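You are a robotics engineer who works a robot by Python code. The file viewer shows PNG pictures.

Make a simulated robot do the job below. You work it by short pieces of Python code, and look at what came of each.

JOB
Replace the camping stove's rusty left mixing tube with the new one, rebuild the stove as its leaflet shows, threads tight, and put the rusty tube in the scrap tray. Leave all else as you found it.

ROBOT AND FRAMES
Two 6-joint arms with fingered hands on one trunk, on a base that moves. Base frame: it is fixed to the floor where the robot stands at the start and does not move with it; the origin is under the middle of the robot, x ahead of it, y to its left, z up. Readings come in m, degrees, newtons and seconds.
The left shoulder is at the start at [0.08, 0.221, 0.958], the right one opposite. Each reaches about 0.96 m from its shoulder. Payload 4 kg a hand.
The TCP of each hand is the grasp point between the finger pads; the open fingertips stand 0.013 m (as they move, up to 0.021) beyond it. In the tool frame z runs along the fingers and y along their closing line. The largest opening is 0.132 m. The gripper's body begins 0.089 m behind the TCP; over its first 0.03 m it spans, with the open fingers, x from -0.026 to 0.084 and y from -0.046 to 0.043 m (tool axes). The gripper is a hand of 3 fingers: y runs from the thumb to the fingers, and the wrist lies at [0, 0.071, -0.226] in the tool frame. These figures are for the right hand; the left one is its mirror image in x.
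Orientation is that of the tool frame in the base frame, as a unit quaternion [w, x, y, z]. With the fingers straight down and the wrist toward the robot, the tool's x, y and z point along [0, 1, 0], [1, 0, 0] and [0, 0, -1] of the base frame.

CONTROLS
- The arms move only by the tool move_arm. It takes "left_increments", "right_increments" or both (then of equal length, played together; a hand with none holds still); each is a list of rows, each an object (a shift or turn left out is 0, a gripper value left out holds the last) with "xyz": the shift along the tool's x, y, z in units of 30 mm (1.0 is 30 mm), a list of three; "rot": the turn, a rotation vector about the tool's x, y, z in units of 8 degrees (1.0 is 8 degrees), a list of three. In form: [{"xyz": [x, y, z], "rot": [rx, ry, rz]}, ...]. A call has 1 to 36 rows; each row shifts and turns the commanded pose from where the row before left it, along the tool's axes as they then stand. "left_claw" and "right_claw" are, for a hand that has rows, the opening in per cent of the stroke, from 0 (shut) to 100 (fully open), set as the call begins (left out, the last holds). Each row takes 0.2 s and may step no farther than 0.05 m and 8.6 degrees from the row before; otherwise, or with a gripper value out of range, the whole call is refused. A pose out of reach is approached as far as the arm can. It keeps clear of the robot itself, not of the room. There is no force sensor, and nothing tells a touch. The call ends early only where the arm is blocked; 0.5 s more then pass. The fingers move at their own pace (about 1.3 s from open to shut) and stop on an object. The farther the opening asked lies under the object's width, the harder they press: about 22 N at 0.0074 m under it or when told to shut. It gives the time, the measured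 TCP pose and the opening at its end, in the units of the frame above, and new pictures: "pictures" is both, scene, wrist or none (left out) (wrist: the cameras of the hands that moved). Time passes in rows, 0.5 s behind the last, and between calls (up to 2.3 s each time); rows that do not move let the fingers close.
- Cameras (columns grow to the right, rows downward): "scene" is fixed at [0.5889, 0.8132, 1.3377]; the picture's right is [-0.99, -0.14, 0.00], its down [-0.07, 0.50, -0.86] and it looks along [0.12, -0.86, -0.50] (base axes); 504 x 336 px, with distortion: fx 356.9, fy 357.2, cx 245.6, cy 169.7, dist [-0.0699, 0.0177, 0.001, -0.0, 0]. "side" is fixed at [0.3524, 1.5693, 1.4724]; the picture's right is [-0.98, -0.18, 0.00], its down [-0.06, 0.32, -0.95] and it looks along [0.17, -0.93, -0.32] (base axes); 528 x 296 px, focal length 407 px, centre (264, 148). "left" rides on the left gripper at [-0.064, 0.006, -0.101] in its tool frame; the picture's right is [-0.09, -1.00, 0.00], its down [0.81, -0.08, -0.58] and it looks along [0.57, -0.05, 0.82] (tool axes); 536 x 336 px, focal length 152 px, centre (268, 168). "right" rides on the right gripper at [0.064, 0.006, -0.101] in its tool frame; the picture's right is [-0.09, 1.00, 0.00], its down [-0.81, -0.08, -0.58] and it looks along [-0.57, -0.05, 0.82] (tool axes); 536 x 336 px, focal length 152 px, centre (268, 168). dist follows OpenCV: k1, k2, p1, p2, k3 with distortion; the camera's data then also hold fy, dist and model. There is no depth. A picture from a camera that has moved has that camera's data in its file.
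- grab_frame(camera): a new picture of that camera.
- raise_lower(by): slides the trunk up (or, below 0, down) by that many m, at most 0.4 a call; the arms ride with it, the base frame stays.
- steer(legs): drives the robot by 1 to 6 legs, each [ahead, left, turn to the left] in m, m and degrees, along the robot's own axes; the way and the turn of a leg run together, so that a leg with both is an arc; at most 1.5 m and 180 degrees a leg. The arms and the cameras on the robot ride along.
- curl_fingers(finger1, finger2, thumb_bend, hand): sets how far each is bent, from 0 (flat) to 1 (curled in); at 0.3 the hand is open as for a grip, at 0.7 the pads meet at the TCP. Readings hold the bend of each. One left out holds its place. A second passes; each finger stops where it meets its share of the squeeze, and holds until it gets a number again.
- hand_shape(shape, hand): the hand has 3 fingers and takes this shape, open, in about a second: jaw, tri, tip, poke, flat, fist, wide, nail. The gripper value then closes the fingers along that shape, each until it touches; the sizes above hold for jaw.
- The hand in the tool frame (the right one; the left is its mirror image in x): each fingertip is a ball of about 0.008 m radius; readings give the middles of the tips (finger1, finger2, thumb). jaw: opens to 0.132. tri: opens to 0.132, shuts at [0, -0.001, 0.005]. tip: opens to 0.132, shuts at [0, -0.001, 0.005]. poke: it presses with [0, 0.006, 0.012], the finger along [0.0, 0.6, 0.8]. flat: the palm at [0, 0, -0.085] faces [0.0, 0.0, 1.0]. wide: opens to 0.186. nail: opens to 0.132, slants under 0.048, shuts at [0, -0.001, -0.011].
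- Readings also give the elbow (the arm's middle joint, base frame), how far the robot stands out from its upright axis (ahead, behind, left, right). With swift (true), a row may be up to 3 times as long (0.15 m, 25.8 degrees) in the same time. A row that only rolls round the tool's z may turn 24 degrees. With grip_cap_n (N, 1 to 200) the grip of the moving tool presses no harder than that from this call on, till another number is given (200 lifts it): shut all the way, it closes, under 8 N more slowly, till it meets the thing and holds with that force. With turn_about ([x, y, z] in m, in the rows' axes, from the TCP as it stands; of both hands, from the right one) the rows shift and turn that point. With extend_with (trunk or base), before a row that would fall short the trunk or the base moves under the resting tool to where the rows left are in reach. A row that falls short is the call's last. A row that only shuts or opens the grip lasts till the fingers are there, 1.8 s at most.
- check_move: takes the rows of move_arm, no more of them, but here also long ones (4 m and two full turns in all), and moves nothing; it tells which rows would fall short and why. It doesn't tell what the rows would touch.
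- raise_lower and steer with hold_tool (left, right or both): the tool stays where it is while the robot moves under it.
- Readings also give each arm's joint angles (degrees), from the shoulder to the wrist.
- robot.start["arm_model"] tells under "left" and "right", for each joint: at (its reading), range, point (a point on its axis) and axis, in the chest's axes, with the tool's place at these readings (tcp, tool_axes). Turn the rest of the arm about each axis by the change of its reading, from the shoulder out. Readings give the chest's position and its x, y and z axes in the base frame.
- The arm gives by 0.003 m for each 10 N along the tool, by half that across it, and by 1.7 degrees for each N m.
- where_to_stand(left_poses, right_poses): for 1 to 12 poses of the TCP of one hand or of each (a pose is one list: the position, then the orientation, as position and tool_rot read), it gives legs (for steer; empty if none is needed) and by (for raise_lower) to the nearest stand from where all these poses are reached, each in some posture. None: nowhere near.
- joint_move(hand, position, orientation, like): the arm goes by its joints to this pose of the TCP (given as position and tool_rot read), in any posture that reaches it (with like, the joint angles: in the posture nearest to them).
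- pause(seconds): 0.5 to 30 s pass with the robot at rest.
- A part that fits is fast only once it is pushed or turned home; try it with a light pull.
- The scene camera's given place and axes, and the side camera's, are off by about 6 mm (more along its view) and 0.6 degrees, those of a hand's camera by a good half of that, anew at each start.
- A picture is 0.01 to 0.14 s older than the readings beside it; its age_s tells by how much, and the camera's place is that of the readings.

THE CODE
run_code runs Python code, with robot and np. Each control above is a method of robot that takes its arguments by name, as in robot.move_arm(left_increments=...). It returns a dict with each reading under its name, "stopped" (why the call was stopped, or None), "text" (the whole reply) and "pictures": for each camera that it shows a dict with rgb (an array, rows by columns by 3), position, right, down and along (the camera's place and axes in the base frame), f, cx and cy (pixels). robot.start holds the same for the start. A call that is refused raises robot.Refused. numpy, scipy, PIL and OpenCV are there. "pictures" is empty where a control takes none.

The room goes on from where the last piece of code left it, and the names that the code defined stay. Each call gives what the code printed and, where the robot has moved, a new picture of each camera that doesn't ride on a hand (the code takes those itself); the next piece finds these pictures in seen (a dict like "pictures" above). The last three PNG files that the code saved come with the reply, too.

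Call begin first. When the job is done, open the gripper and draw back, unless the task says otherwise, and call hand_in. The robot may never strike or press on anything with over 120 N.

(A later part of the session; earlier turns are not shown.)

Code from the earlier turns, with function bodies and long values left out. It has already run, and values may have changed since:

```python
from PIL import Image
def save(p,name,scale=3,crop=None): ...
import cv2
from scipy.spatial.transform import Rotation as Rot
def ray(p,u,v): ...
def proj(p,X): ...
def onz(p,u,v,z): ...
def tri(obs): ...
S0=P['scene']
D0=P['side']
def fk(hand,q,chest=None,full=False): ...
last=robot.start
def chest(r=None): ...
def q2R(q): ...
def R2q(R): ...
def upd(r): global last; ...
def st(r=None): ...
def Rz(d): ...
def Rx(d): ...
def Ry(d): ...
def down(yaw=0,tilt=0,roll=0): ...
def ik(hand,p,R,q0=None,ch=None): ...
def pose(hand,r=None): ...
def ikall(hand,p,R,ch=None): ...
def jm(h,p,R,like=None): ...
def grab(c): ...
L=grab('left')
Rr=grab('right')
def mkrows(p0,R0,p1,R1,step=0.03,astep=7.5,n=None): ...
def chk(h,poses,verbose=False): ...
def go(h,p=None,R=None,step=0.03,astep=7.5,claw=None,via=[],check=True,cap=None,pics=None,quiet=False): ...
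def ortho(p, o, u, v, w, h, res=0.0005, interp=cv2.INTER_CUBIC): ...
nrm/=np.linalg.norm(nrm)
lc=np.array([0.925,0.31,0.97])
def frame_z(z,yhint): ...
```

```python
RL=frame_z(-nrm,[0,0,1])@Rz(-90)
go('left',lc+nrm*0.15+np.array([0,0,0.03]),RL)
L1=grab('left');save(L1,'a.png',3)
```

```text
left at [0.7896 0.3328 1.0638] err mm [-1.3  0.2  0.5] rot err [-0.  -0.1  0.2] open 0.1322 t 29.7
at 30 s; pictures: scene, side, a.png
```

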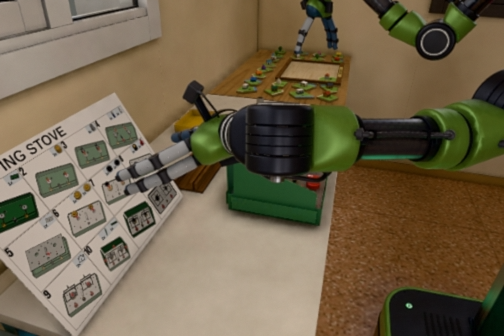

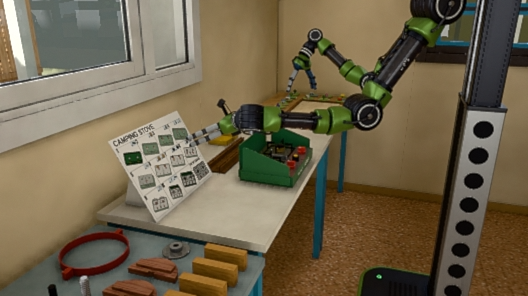

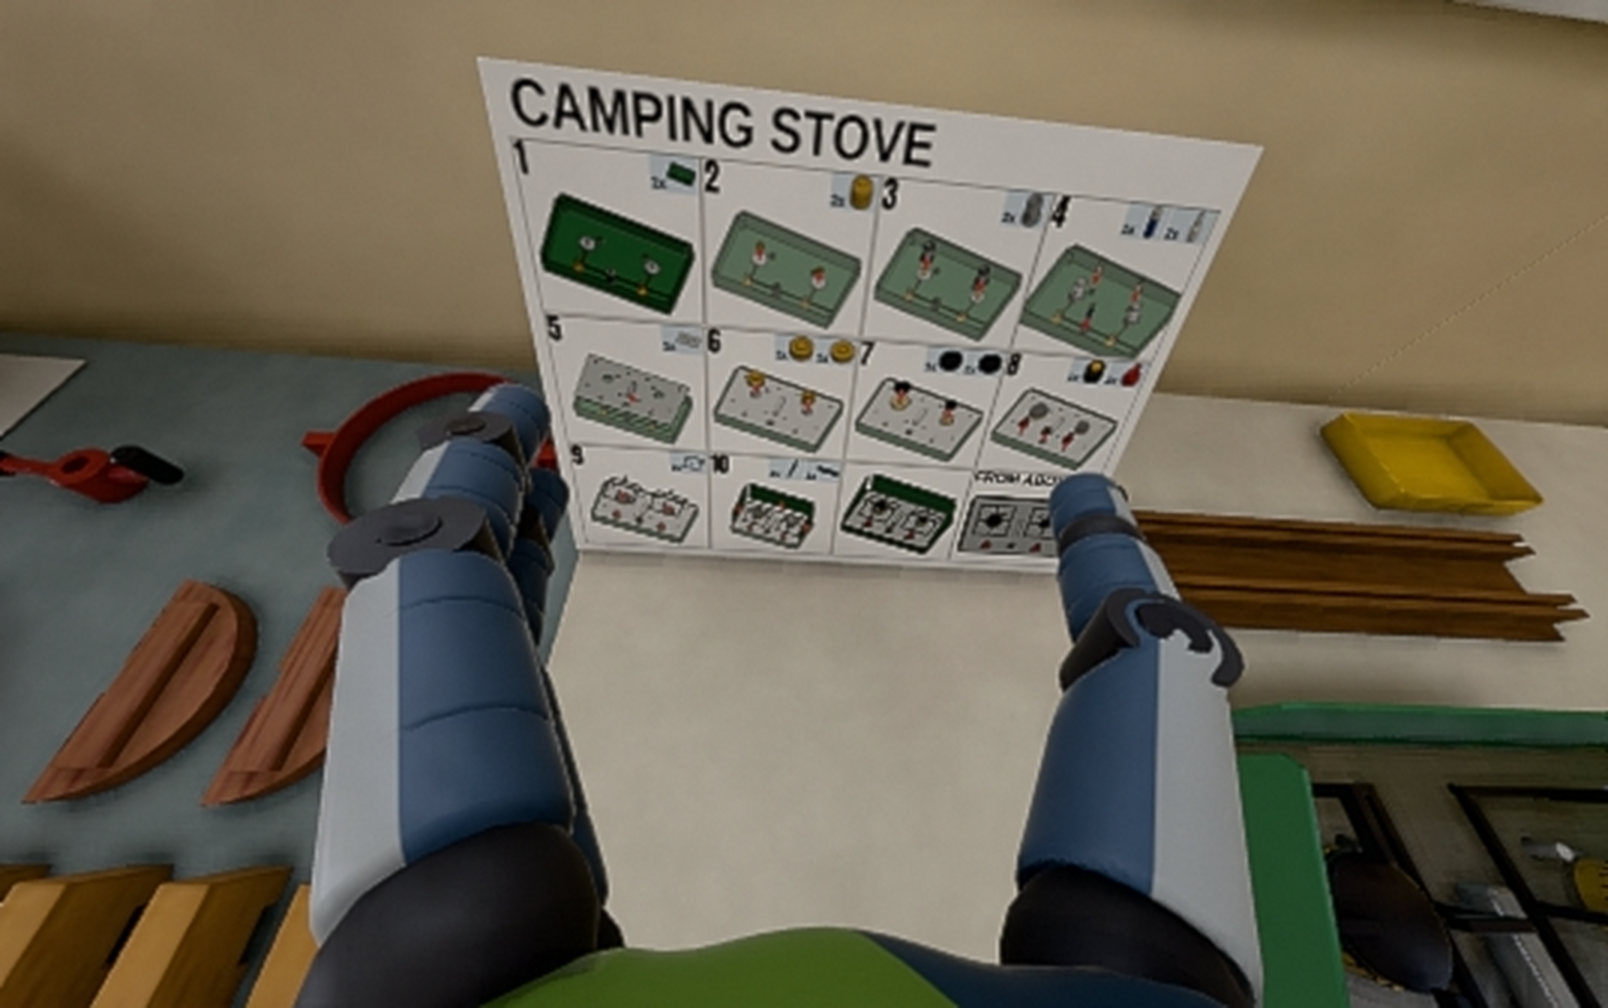

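```python
TL,e=tri([(L1,477/3,57/3),(D0,325/3,423/3)]);print(TL,e)
TR,e=tri([(L1,1264/3,148/3),(S0,344/3,279/3),(D0,530/3,334/3)]);print(TR,e)
BL,e=tri([(L1,580/3,557/3),(S0,228/3,1006/3),(D0,470/3,667/3)]);print(BL,e)
BR,e=tri([(L,1013/2.5,128/2.5),(S0,549/3,590/3),(D0,637/3,521/3),(Rr,236/2.5,375/2.5)]);print(BR,e)
C=np.array([TL,TR,BL,BR]);lc=C.mean(0);U,Sg,Vt=np.linalg.svd(C-lc);nrm=Vt[2]*np.sign(-Vt[2][0]);print(lc,nrm,Sg)
lu=(TR-TL+BR-BL);lu-=nrm*(lu@nrm);lu/=np.linalg.norm(lu);lv=np.cross(lu,nrm);print(lu,lv)
print([((c-lc)@lu,(c-lc)@lv) for c in C])
Image.fromarray(ortho(L1,lc-0.21*lu-0.16*lv,lu,lv,0.42,0.32,0.0003)).save('a.png')
```

```text
[1.0515 0.4644 1.0723] [0.008, 0.008]
[1.0089 0.0325 1.0674] [0.009, 0.0103, 0.0089]
[0.9051 0.489  0.8129] [0.015, 0.0142, 0.0071]
[0.8481 0.0735 0.8145] [0.0057, 0.0105, 0.0103, 0.0061]
[0.9534 0.2649 0.9418] [-0.8479  0.0973  0.5211] [0.4271 0.2998 0.0086]
[-0.1164 -0.9932 -0.0041] [-0.5172  0.0641 -0.8535]
[(np.float64(-0.21014341803914918), np.float64(-0.14932295833137307)), (np.float64(0.22376222132282877), np.float64(-0.15079847213624198)), (np.float64(-0.21646197761165895), np.float64(0.14932295833137316)), (np.float64(0.20284317432797935), np.float64(0.15079847213624203))]
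at 30 s; pictures: a.png
```

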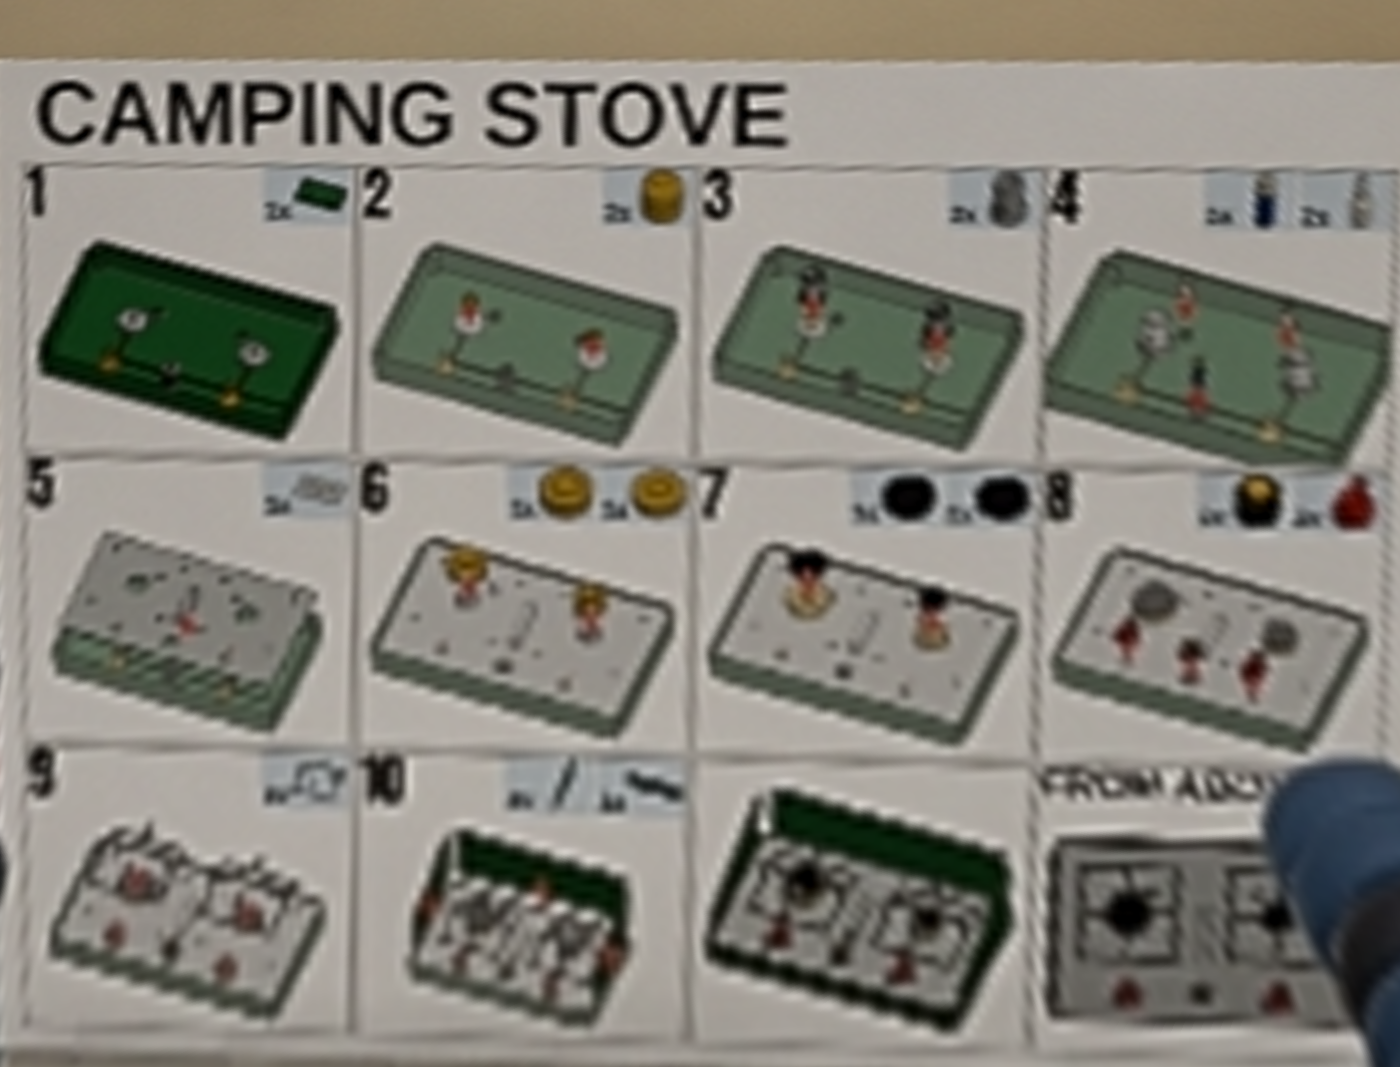

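```python
RL=frame_z(-nrm,-lu)
LS={}
for (u,v) in [(-0.1,-0.03),(0.1,-0.03),(0.1,0.05),(-0.1,0.05)]:
    p=lc+u*lu+v*lv+0.05*nrm
    q,e=ik('left',p,RL);print(q.round(0),e,fk('left',q,chest(),True)[2][3:])
```

```text
[ 21.  56.   0.  12.  72. -42.  10.] 0.5143982934813723 [[0.4059 0.3141 1.2983]
 [0.4907 0.3339 1.222 ]
 [0.7005 0.3831 1.1345]
 [0.7525 0.3498 1.1015]]
[  8.  55.   0.  12.  78. -40.  12.] 0.18847918134527142 [[0.4105 0.2378 1.2909]
 [0.4959 0.2375 1.2126]
 [0.7094 0.2372 1.1203]
 [0.7543 0.1927 1.0902]]
[  8.  49.   0.  12.  82. -40.   5.] 0.20413450221851273 [[0.3903 0.2395 1.2593]
 [0.4675 0.2396 1.173 ]
 [0.6708 0.2404 1.0599]
 [0.715  0.1964 1.0281]]
[ 22.  51.   0.  12.  73. -41.   6.] 0.528409060090227 [[0.3878 0.3156 1.2696]
 [0.4653 0.3352 1.1858]
 [0.6659 0.3861 1.0796]
 [0.7162 0.3532 1.0437]]
at 30 s; pictures: none, as the robot has not moved
```

```python
go('left',pose('left')[0]+np.array([-0.1,0,0.02]),RL)
upd(robot.steer(legs=[[0.12,0,0]]));st()
def leafshot(u,v,R,d=0.05):
    p=lc+u*lu+v*lv+d*nrm
    go('left',p,R);return grab('left')
for i,(u,v) in enumerate([(-0.1,-0.03),(0.1,-0.03)]):
    LS[(u,v)]=leafshot(u,v,RL)
    Image.fromarray(ortho(LS[(u,v)],lc+(u-0.125)*lu-0.125*lv,lu,lv,0.25,0.2,0.00017)).save('ab'[i]+'.png')
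```

```text
left at [0.6907 0.3336 1.0823] err mm [ 1.1  0.8 -1.5] rot err [ 0.2  0.  -0.3] open 0.1322 t 31.0
time_s 33.3
left_position [0.8065, 0.3168, 1.0832]
left_tool_rot [0.488, 0.055, 0.87, -0.027]
left_opening 0.1322
left_joint angles [31.9, 13.9, 0.0, 95.7, 62.8, -85.3, 44.8]
left_elbow [0.3169, 0.2736, 1.1216]
right_position [0.6429, -0.3649, 1.1005]
right_tool_rot [-0.001, 0.914, -0.406, 0.0]
right_opening 0.1318
right_joint angles [15.9, 25.0, 0.0, 101.5, 37.4, -104.0, 130.9]
right_elbow [0.3151, -0.2936, 1.1522]
robot x, y, heading [0.0927, 0.0137, -7.7]
chest position [0.0939, 0.0124, 1.479]
left at [0.9401 0.3671 0.9936] err mm [ 1.9 -0.  -0.2] rot err [-0.  -0.2 -0. ] open 0.1322 t 35.1
left at [0.9156 0.1653 0.9958] err mm [ 0.7 -3.2  2.8] rot err [ 0.1 -0.   0. ] open 0.1322 t 37.6
at 38 s; pictures: scene, side, a.png, b.png
```

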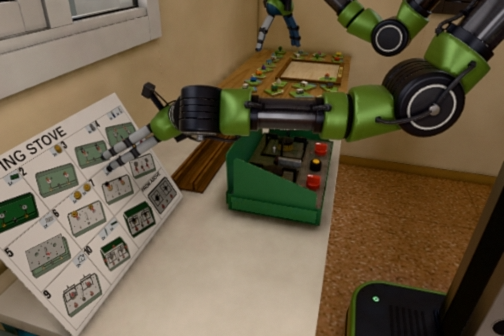

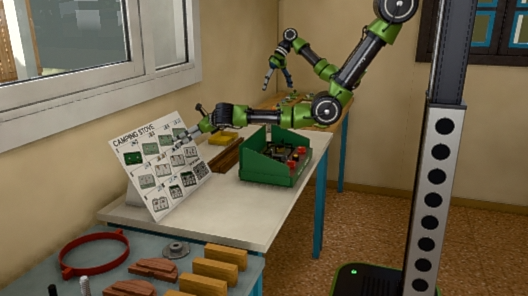

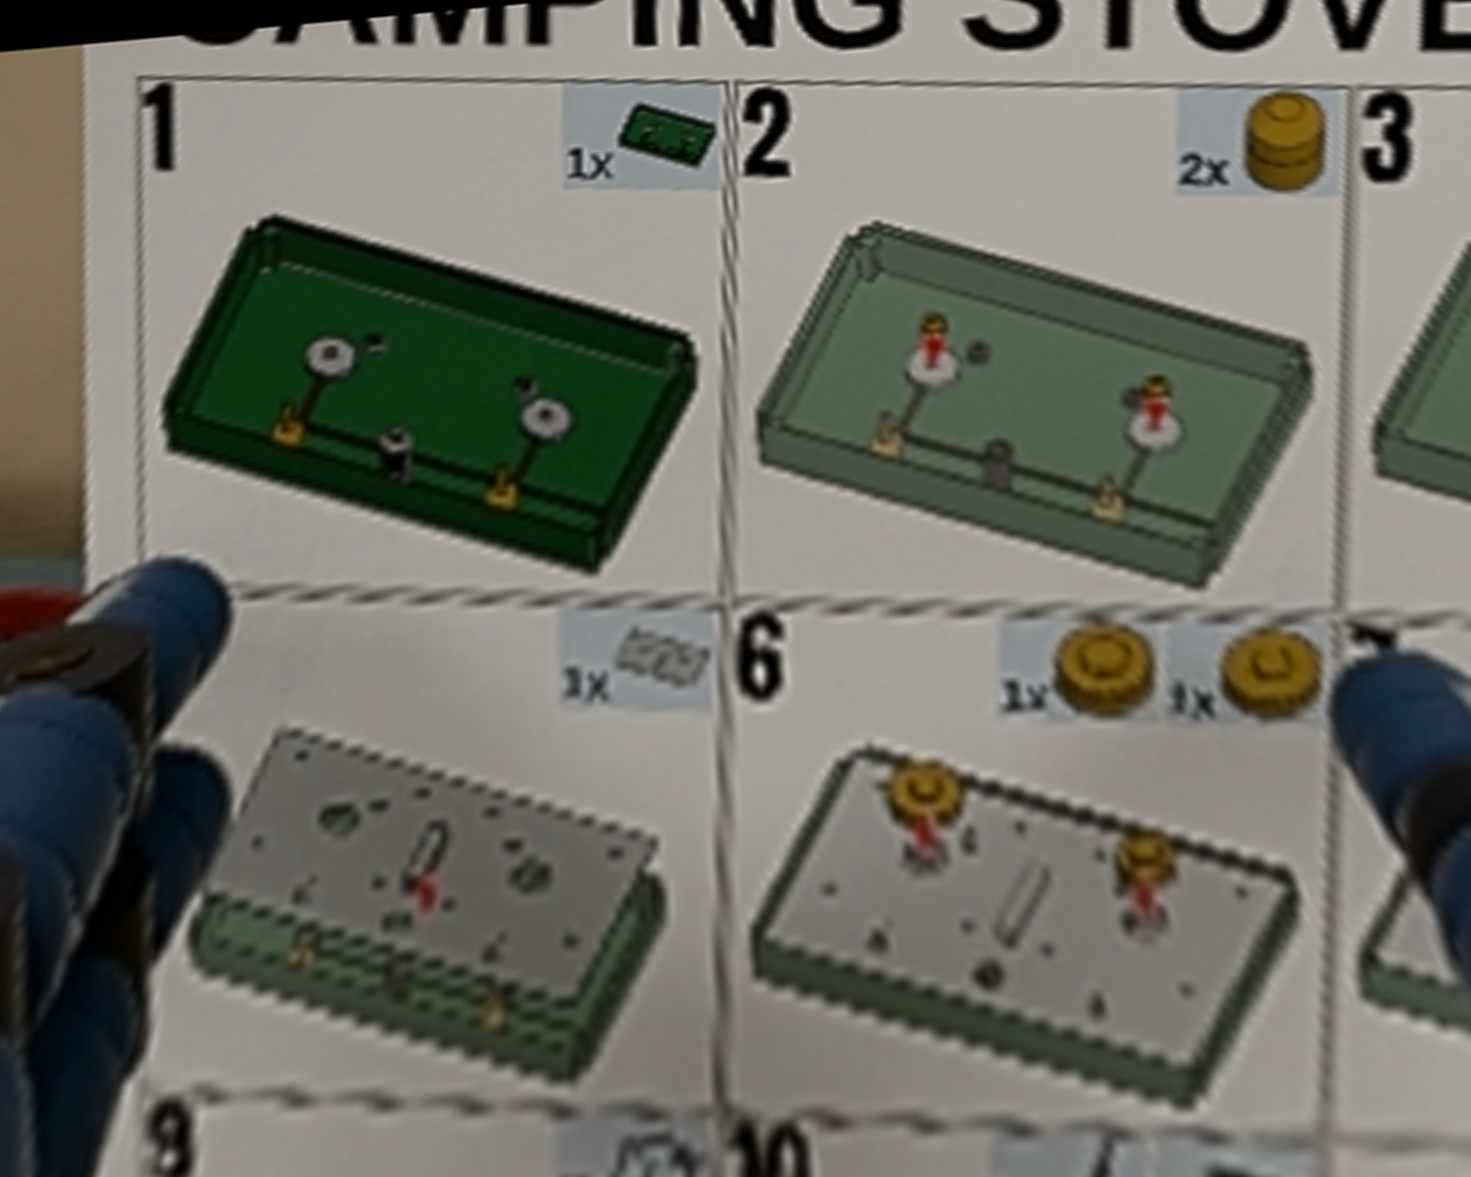

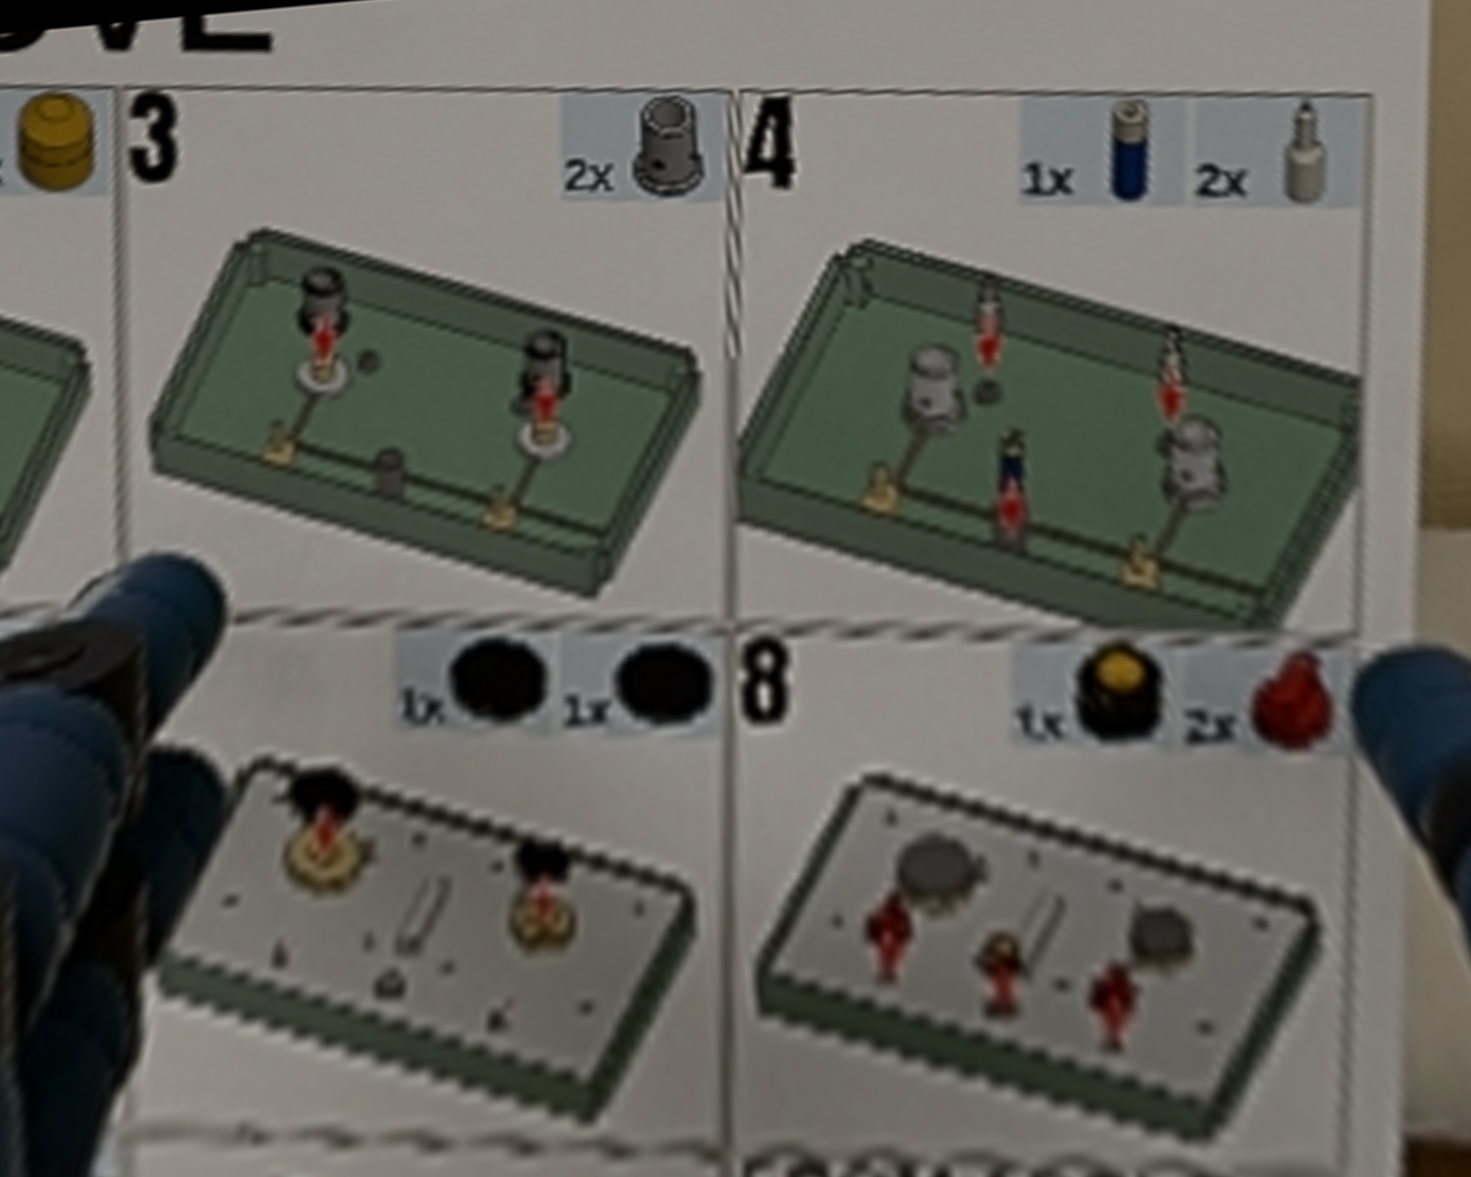

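```python
RL2=Rot.from_rotvec(lu*np.radians(-15)).as_matrix()@RL
print(RL2[:,2])
for (u,v) in [(0.1,0.04),(0.12,0.11),(-0.1,0.11),(-0.1,0.04)]:
    p=lc+u*lu+v*lv+0.05*nrm
    q,e=ik('left',p,RL2);print(p,q.round(0),e,fk('left',q,chest(),True)[2][3:])
```

```text
[ 0.6852 -0.0774 -0.7242]
[0.8787 0.173  0.9333] [ 12.  25.   0.  62.  54. -65.  48.] 6.190360447859814e-13 [[0.3938 0.2355 1.1534]
 [0.5007 0.2434 1.1096]
 [0.7323 0.2606 1.0969]
 [0.7638 0.2118 1.0579]]
[0.8401 0.1576 0.8735] [ 11.  20.   0.  59.  57. -59.  42.] 2.4375973514464035e-11 [[0.3651 0.2292 1.1377]
 [0.4655 0.234  1.0802]
 [0.6938 0.2453 1.0371]
 [0.7253 0.1965 0.9981]]
[0.8658 0.3761 0.8744] [ 33.  47.   0.  12.  63. -67.  11.] 0.0009520899146809772 [[0.472  0.348  1.2475]
 [0.539  0.3792 1.1585]
 [0.7193 0.4636 1.0381]
 [0.7508 0.4148 0.999 ]]
[0.902  0.3716 0.9341] [ 31.  44.   0.  30.  59. -73.  25.] 1.6339126781494902e-10 [[0.4646 0.3344 1.2323]
 [0.5509 0.3713 1.1646]
 [0.7556 0.4593 1.0977]
 [0.7871 0.4105 1.0587]]
at 38 s; pictures: none, as the robot has not moved
```

```python
outs=[]
for i,(u,v) in enumerate([(0.1,0.04),(0.04,0.04),(0.04,0.11),(-0.09,0.10),(-0.1,0.04)]):
    LS[(u,v)]=leafshot(u,v,RL2)
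def lo(key,u0,v0,w=0.22,h=0.1,res=0.00015): return ortho(LS[key],lc+u0*lu+v0*lv,lu,lv,w,h,res)
Image.fromarray(np.vstack([lo((-0.1,0.04),-0.215,-0.035),lo((0.1,0.04),-0.005,-0.035)])).save('a.png')
Image.fromarray(np.vstack([lo((-0.09,0.10),-0.215,0.05),lo((0.04,0.11),-0.005,0.05)])).save('b.png')
```

```text
left at [0.8758 0.1769 0.9321] err mm [-2.9  3.9 -1.2] rot err [-0.1  0.1 -0.2] open 0.1322 t 38.8
left at [0.8868 0.2325 0.9327] err mm [ 1.1 -0.1 -0.8] rot err [-0.1  0.1 -0.2] open 0.1322 t 39.7
left at [0.8483 0.2377 0.8721] err mm [-1.2  0.7 -1.7] rot err [-0.  -0.1  0.3] open 0.1322 t 40.9
left at [0.87   0.3653 0.8841] err mm [ 0.2 -0.2  1.3] rot err [ 0.  -0.2 -0.1] open 0.1322 t 42.9
left at [0.9021 0.3698 0.9336] err mm [ 0.1 -1.8 -0.5] rot err [-0.1  0.1 -0.1] open 0.1322 t 44.0
at 44 s; pictures: scene, side, a.png, b.png
```

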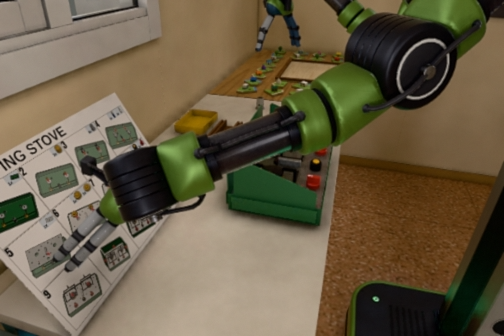

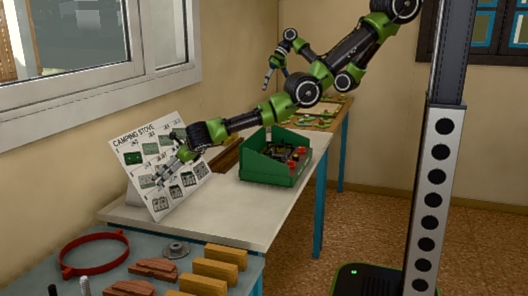

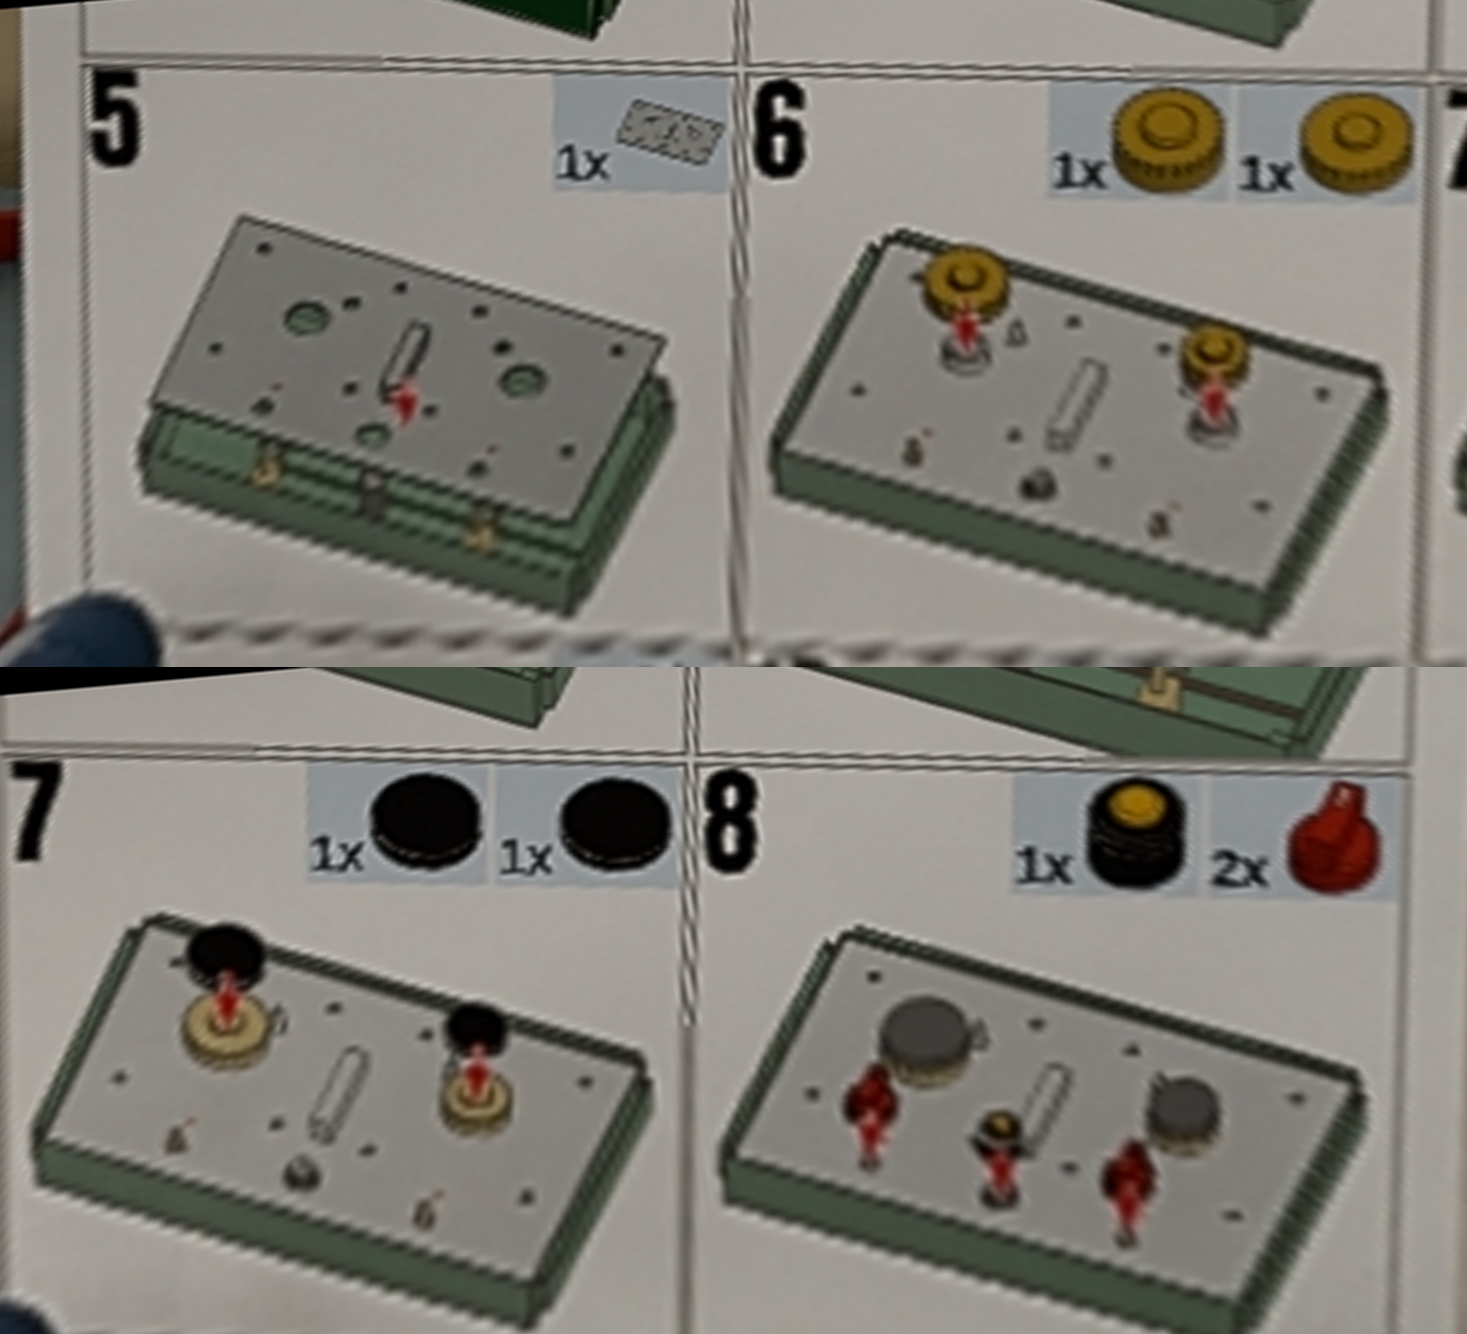

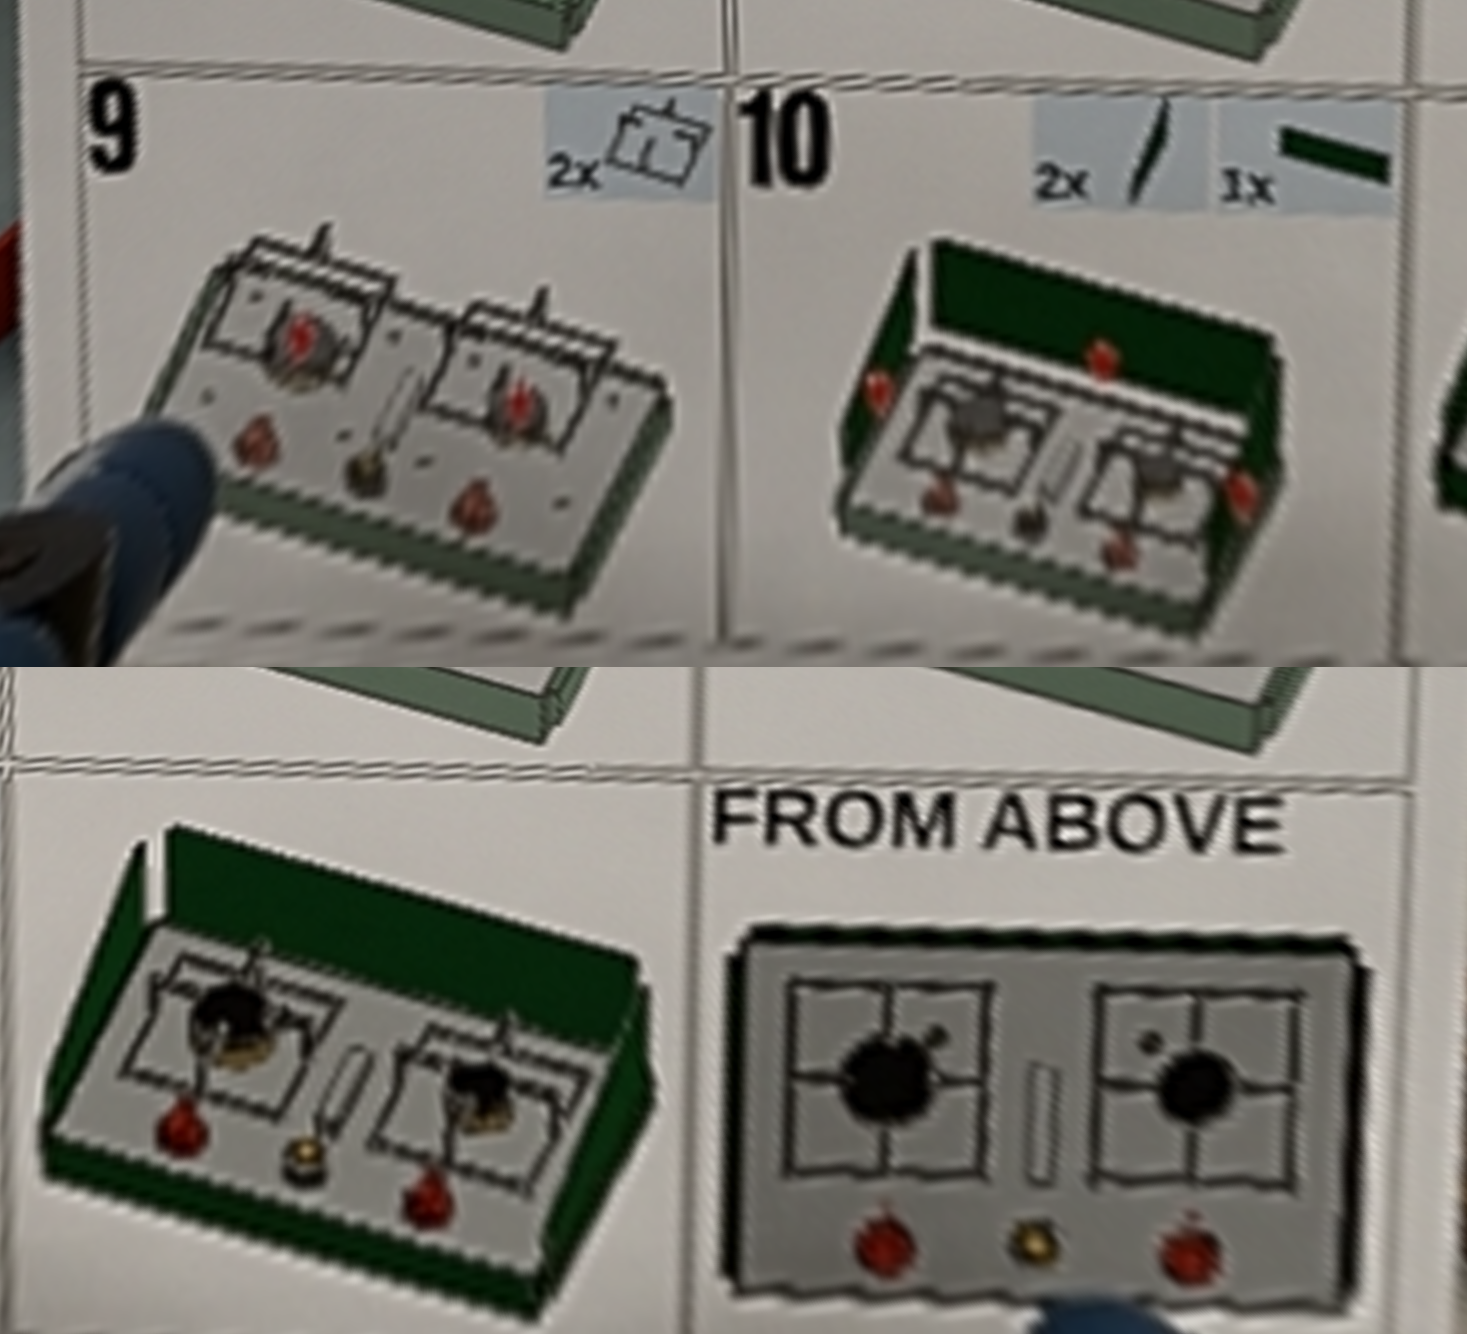

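```python
cmd={}
def sync(h): cmd[h]=pose(h)
def go(h,p=None,R=None,step=0.03,astep=7.5,claw=None,via=[],check=True,cap=None,hold=0,quiet=False,**extra):
    p0,R0=cmd[h];rows=[];poses=[]
    for (pp,RR) in list(via)+[(p,R)]:
        pp=p0 if pp is None else np.array(pp,float);RR=R0 if RR is None else RR
        a,b=mkrows(p0,R0,pp,RR,step,astep);rows+=a;poses+=b;p0,R0=pp,RR
    if check and not chk(h,poses): raise RuntimeError('path not reachable')
    rows+=[{'xyz':[0,0,0]}]*hold;poses+=[poses[-1]]*hold
    for i in range(0,len(rows),36):
        kw={h+'_increments':rows[i:i+36]};kw.update(extra)
        if claw is not None: kw[h+'_claw']=float(claw)
        if cap is not None: kw['grip_cap_n']=cap
        r=upd(robot.move_arm(**kw))
        if r['stopped']:
            sync(h);print(r['text'][:400]);break
        cmd[h]=poses[min(i+36,len(rows))-1]
    pm,Rm=pose(h)
    if not quiet: print(h,'at',pm,'err mm',((pm-p0)*1000).round(1),'rot err',np.degrees(Rot.from_matrix(Rm@R0.T).as_rotvec()).round(1),'open',r[h+'_opening'],'t',r['time_s'])
    return r
ALL=[]
def grab(c):
    r=upd2(robot.grab_frame(camera=c));p=r['pictures'][c];p['cam']=c
    if c in('left','right') and c+'_position' in r: p['tcp']=pose(c,r);p['tips']=r[c+'_fingertips']
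    p['id']=len(ALL);ALL.append(p);return p
def upd2(r):
    global last
    if 'left_position' in r: last=r
    return r
r=robot.grab_frame(camera='left');print(r['text']);print(r.keys())
sync('left');sync('right')
go('left',[0.76,0.3,1.06],RL2)
go('left',[0.64,0.06,1.06],down(135),hold=2)
A=grab('left');save(A,'a.png',3)
```

```text
taken
dict_keys(['stopped', 'text', 'taken', 'pictures'])
left at [0.7615 0.299  1.0589] err mm [ 1.5 -1.  -1.1] rot err [0.1 0.3 0. ] open 0.1322 t 46.2
left at [0.6422 0.0596 1.0593] err mm [ 2.2 -0.4 -0.7] rot err [0.4 0.3 0. ] open 0.1322 t 49.3
at 49 s; pictures: scene, side, a.png
```

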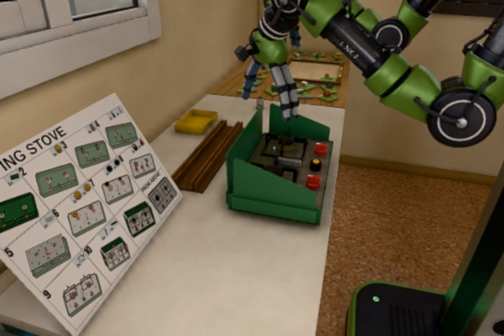

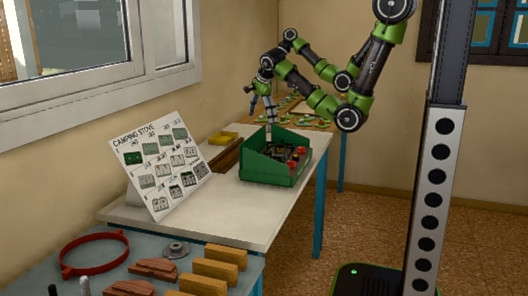

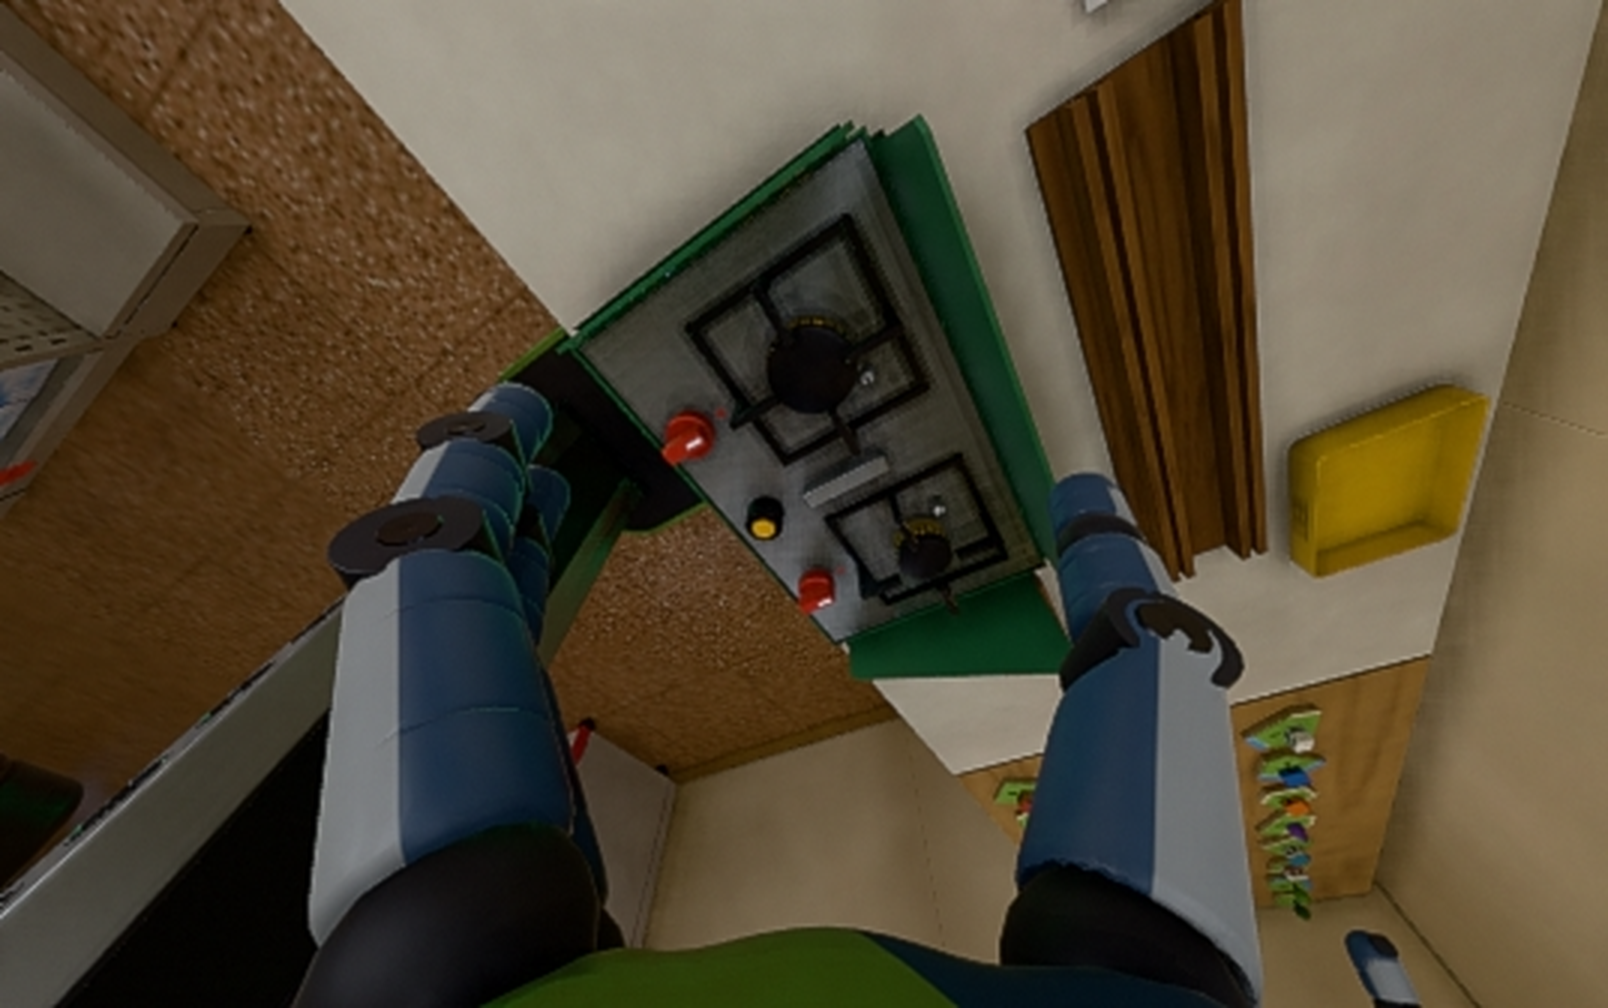

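```python
def grab(c):
    p=robot.grab_frame(camera=c)['pictures'][c];p['cam']=c;p['id']=len(ALL);ALL.append(p);return p
views=[([0.58,0.0,1.02],down(150)),([0.57,-0.08,1.02],down(135)),([0.58,-0.06,1.02],down(100)),([0.56,0.05,1.02],down(82)),([0.60,0.10,1.02],down(110)),([0.60,0.10,1.02],down(160)),
 ([0.58,0.04,1.02],down(130,0,-25)),([0.58,-0.04,1.02],down(130,20,-20)),([0.58,0.04,1.02],down(130,0,20)),([0.58,0.04,1.02],down(120,25,0))]
for p,R in views:
    q,e=ik('left',np.array(p),R,[0,20,0,90,30,-80,120]);print(p,q.round(0),round(e,3),R[:,2])
```

```text
[0.58, 0.0, 1.02] [-20.   2.   0. 118.   6. -80. 172.] 0.134 [ 0.  0. -1.]
[0.57, -0.08, 1.02] [-30.   8.   0. 111.   6. -79. 172.] 0.032 [ 0.  0. -1.]
[0.58, -0.06, 1.02] [-22.  10.   0. 108.  30. -90. 138.] 0.0 [ 0.  0. -1.]
[0.56, 0.05, 1.02] [  -7.    4.    0.  116.   42. -108.  115.] 0.0 [ 0.  0. -1.]
[0.6, 0.1, 1.02] [ -0.   4.   0. 116.  35. -97. 130.] 0.0 [ 0.  0. -1.]
[0.6, 0.1, 1.02] [ -7.  -1.   0. 122.   6. -81. 172.] 0.076 [ 0.  0. -1.]
[0.58, 0.04, 1.02] [-28.  -6.   0. 123.  -9. -72. 156.] 0.0 [ 0.3237  0.2717 -0.9063]
[0.58, -0.04, 1.02] [-34.  -9.   0. 121. -10. -50. 169.] 0.0 [ 0.4686 -0.0264 -0.883 ]
[0.58, 0.04, 1.02] [ -3.   6.   0. 111.  37. -92. 158.] 0.0 [-0.262  -0.2198 -0.9397]
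[0.58, 0.04, 1.02] [ -0. -10.   0. 122.  50. -69. 128.] 0.0 [ 0.2113 -0.366  -0.9063]
at 49 s; pictures: none, as the robot has not moved
```

```python
views=[([0.58,0.0,1.02],down(140)),([0.57,-0.08,1.02],down(128)),([0.58,-0.06,1.02],down(100)),([0.56,-0.04,1.02],down(70)),([0.56,0.05,1.02],down(82)),([0.60,0.10,1.02],down(110)),([0.60,0.10,1.02],down(152)),
 ([0.58,0.04,1.03],down(130,0,-25)),([0.58,-0.04,1.04],down(128,20,-20)),([0.58,0.04,1.03],down(130,0,20)),([0.58,0.04,1.04],down(120,25,0))]
V=[A]
for p,R in views:
    go('left',p,R,hold=3);V.append(grab('left'))
def sheet(ims,cols,name,scale=1):
    ims=[i['rgb'] if isinstance(i,dict) else i for i in ims]
    h=max(i.shape[0] for i in ims);w=max(i.shape[1] for i in ims);rows=-(-len(ims)//cols)
    o=np.zeros((rows*h,cols*w,3),np.uint8)
    for k,i in enumerate(ims): o[k//cols*h:k//cols*h+i.shape[0],k%cols*w:k%cols*w+i.shape[1]]=i
    save(o,name,scale)
sheet(V,3,'a.png')
save(V[1],'b.png',3);save(V[8],'c.png',3)
```

```text
left at [ 0.5827 -0.0004  1.0193] err mm [ 2.7 -0.4 -0.7] rot err [0.3 0.2 0.1] open 0.1322 t 51.1
left at [ 0.5712 -0.0805  1.0201] err mm [ 1.2 -0.5  0.1] rot err [ 0.3  0.2 -0.1] open 0.1322 t 52.3
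left at [ 0.5826 -0.061   1.02  ] err mm [ 2.6 -1.   0. ] rot err [0.1 0.  0.1] open 0.1322 t 53.8
left at [ 0.5609 -0.0397  1.019 ] err mm [ 0.9  0.3 -1. ] rot err [0.1 0.1 0.1] open 0.1322 t 55.4
left at [0.5618 0.0482 1.0183] err mm [ 1.8 -1.8 -1.7] rot err [0.3 0.6 0.2] open 0.1322 t 56.7
left at [0.6033 0.0993 1.0206] err mm [ 3.3 -0.7  0.6] rot err [0.2 0.  0.3] open 0.1322 t 58.3
left at [0.6022 0.0993 1.0194] err mm [ 2.2 -0.7 -0.6] rot err [0.2 0.1 0. ] open 0.1322 t 60.4
left at [0.5808 0.0394 1.0294] err mm [ 0.8 -0.6 -0.6] rot err [ 0.3 -0.   0.4] open 0.1322 t 62.1
left at [ 0.5827 -0.041   1.04  ] err mm [ 2.7 -1.   0. ] rot err [ 0.3 -0.1 -0.1] open 0.1322 t 63.6
left at [0.5812 0.0405 1.0286] err mm [ 1.2  0.5 -1.4] rot err [0.3 0.1 0.2] open 0.1322 t 65.6
left at [0.5822 0.0391 1.0412] err mm [ 2.2 -0.9  1.2] rot err [0.3 0.  0.3] open 0.1322 t 67.4
at 67 s; pictures: scene, side, a.png, b.png, c.png
```

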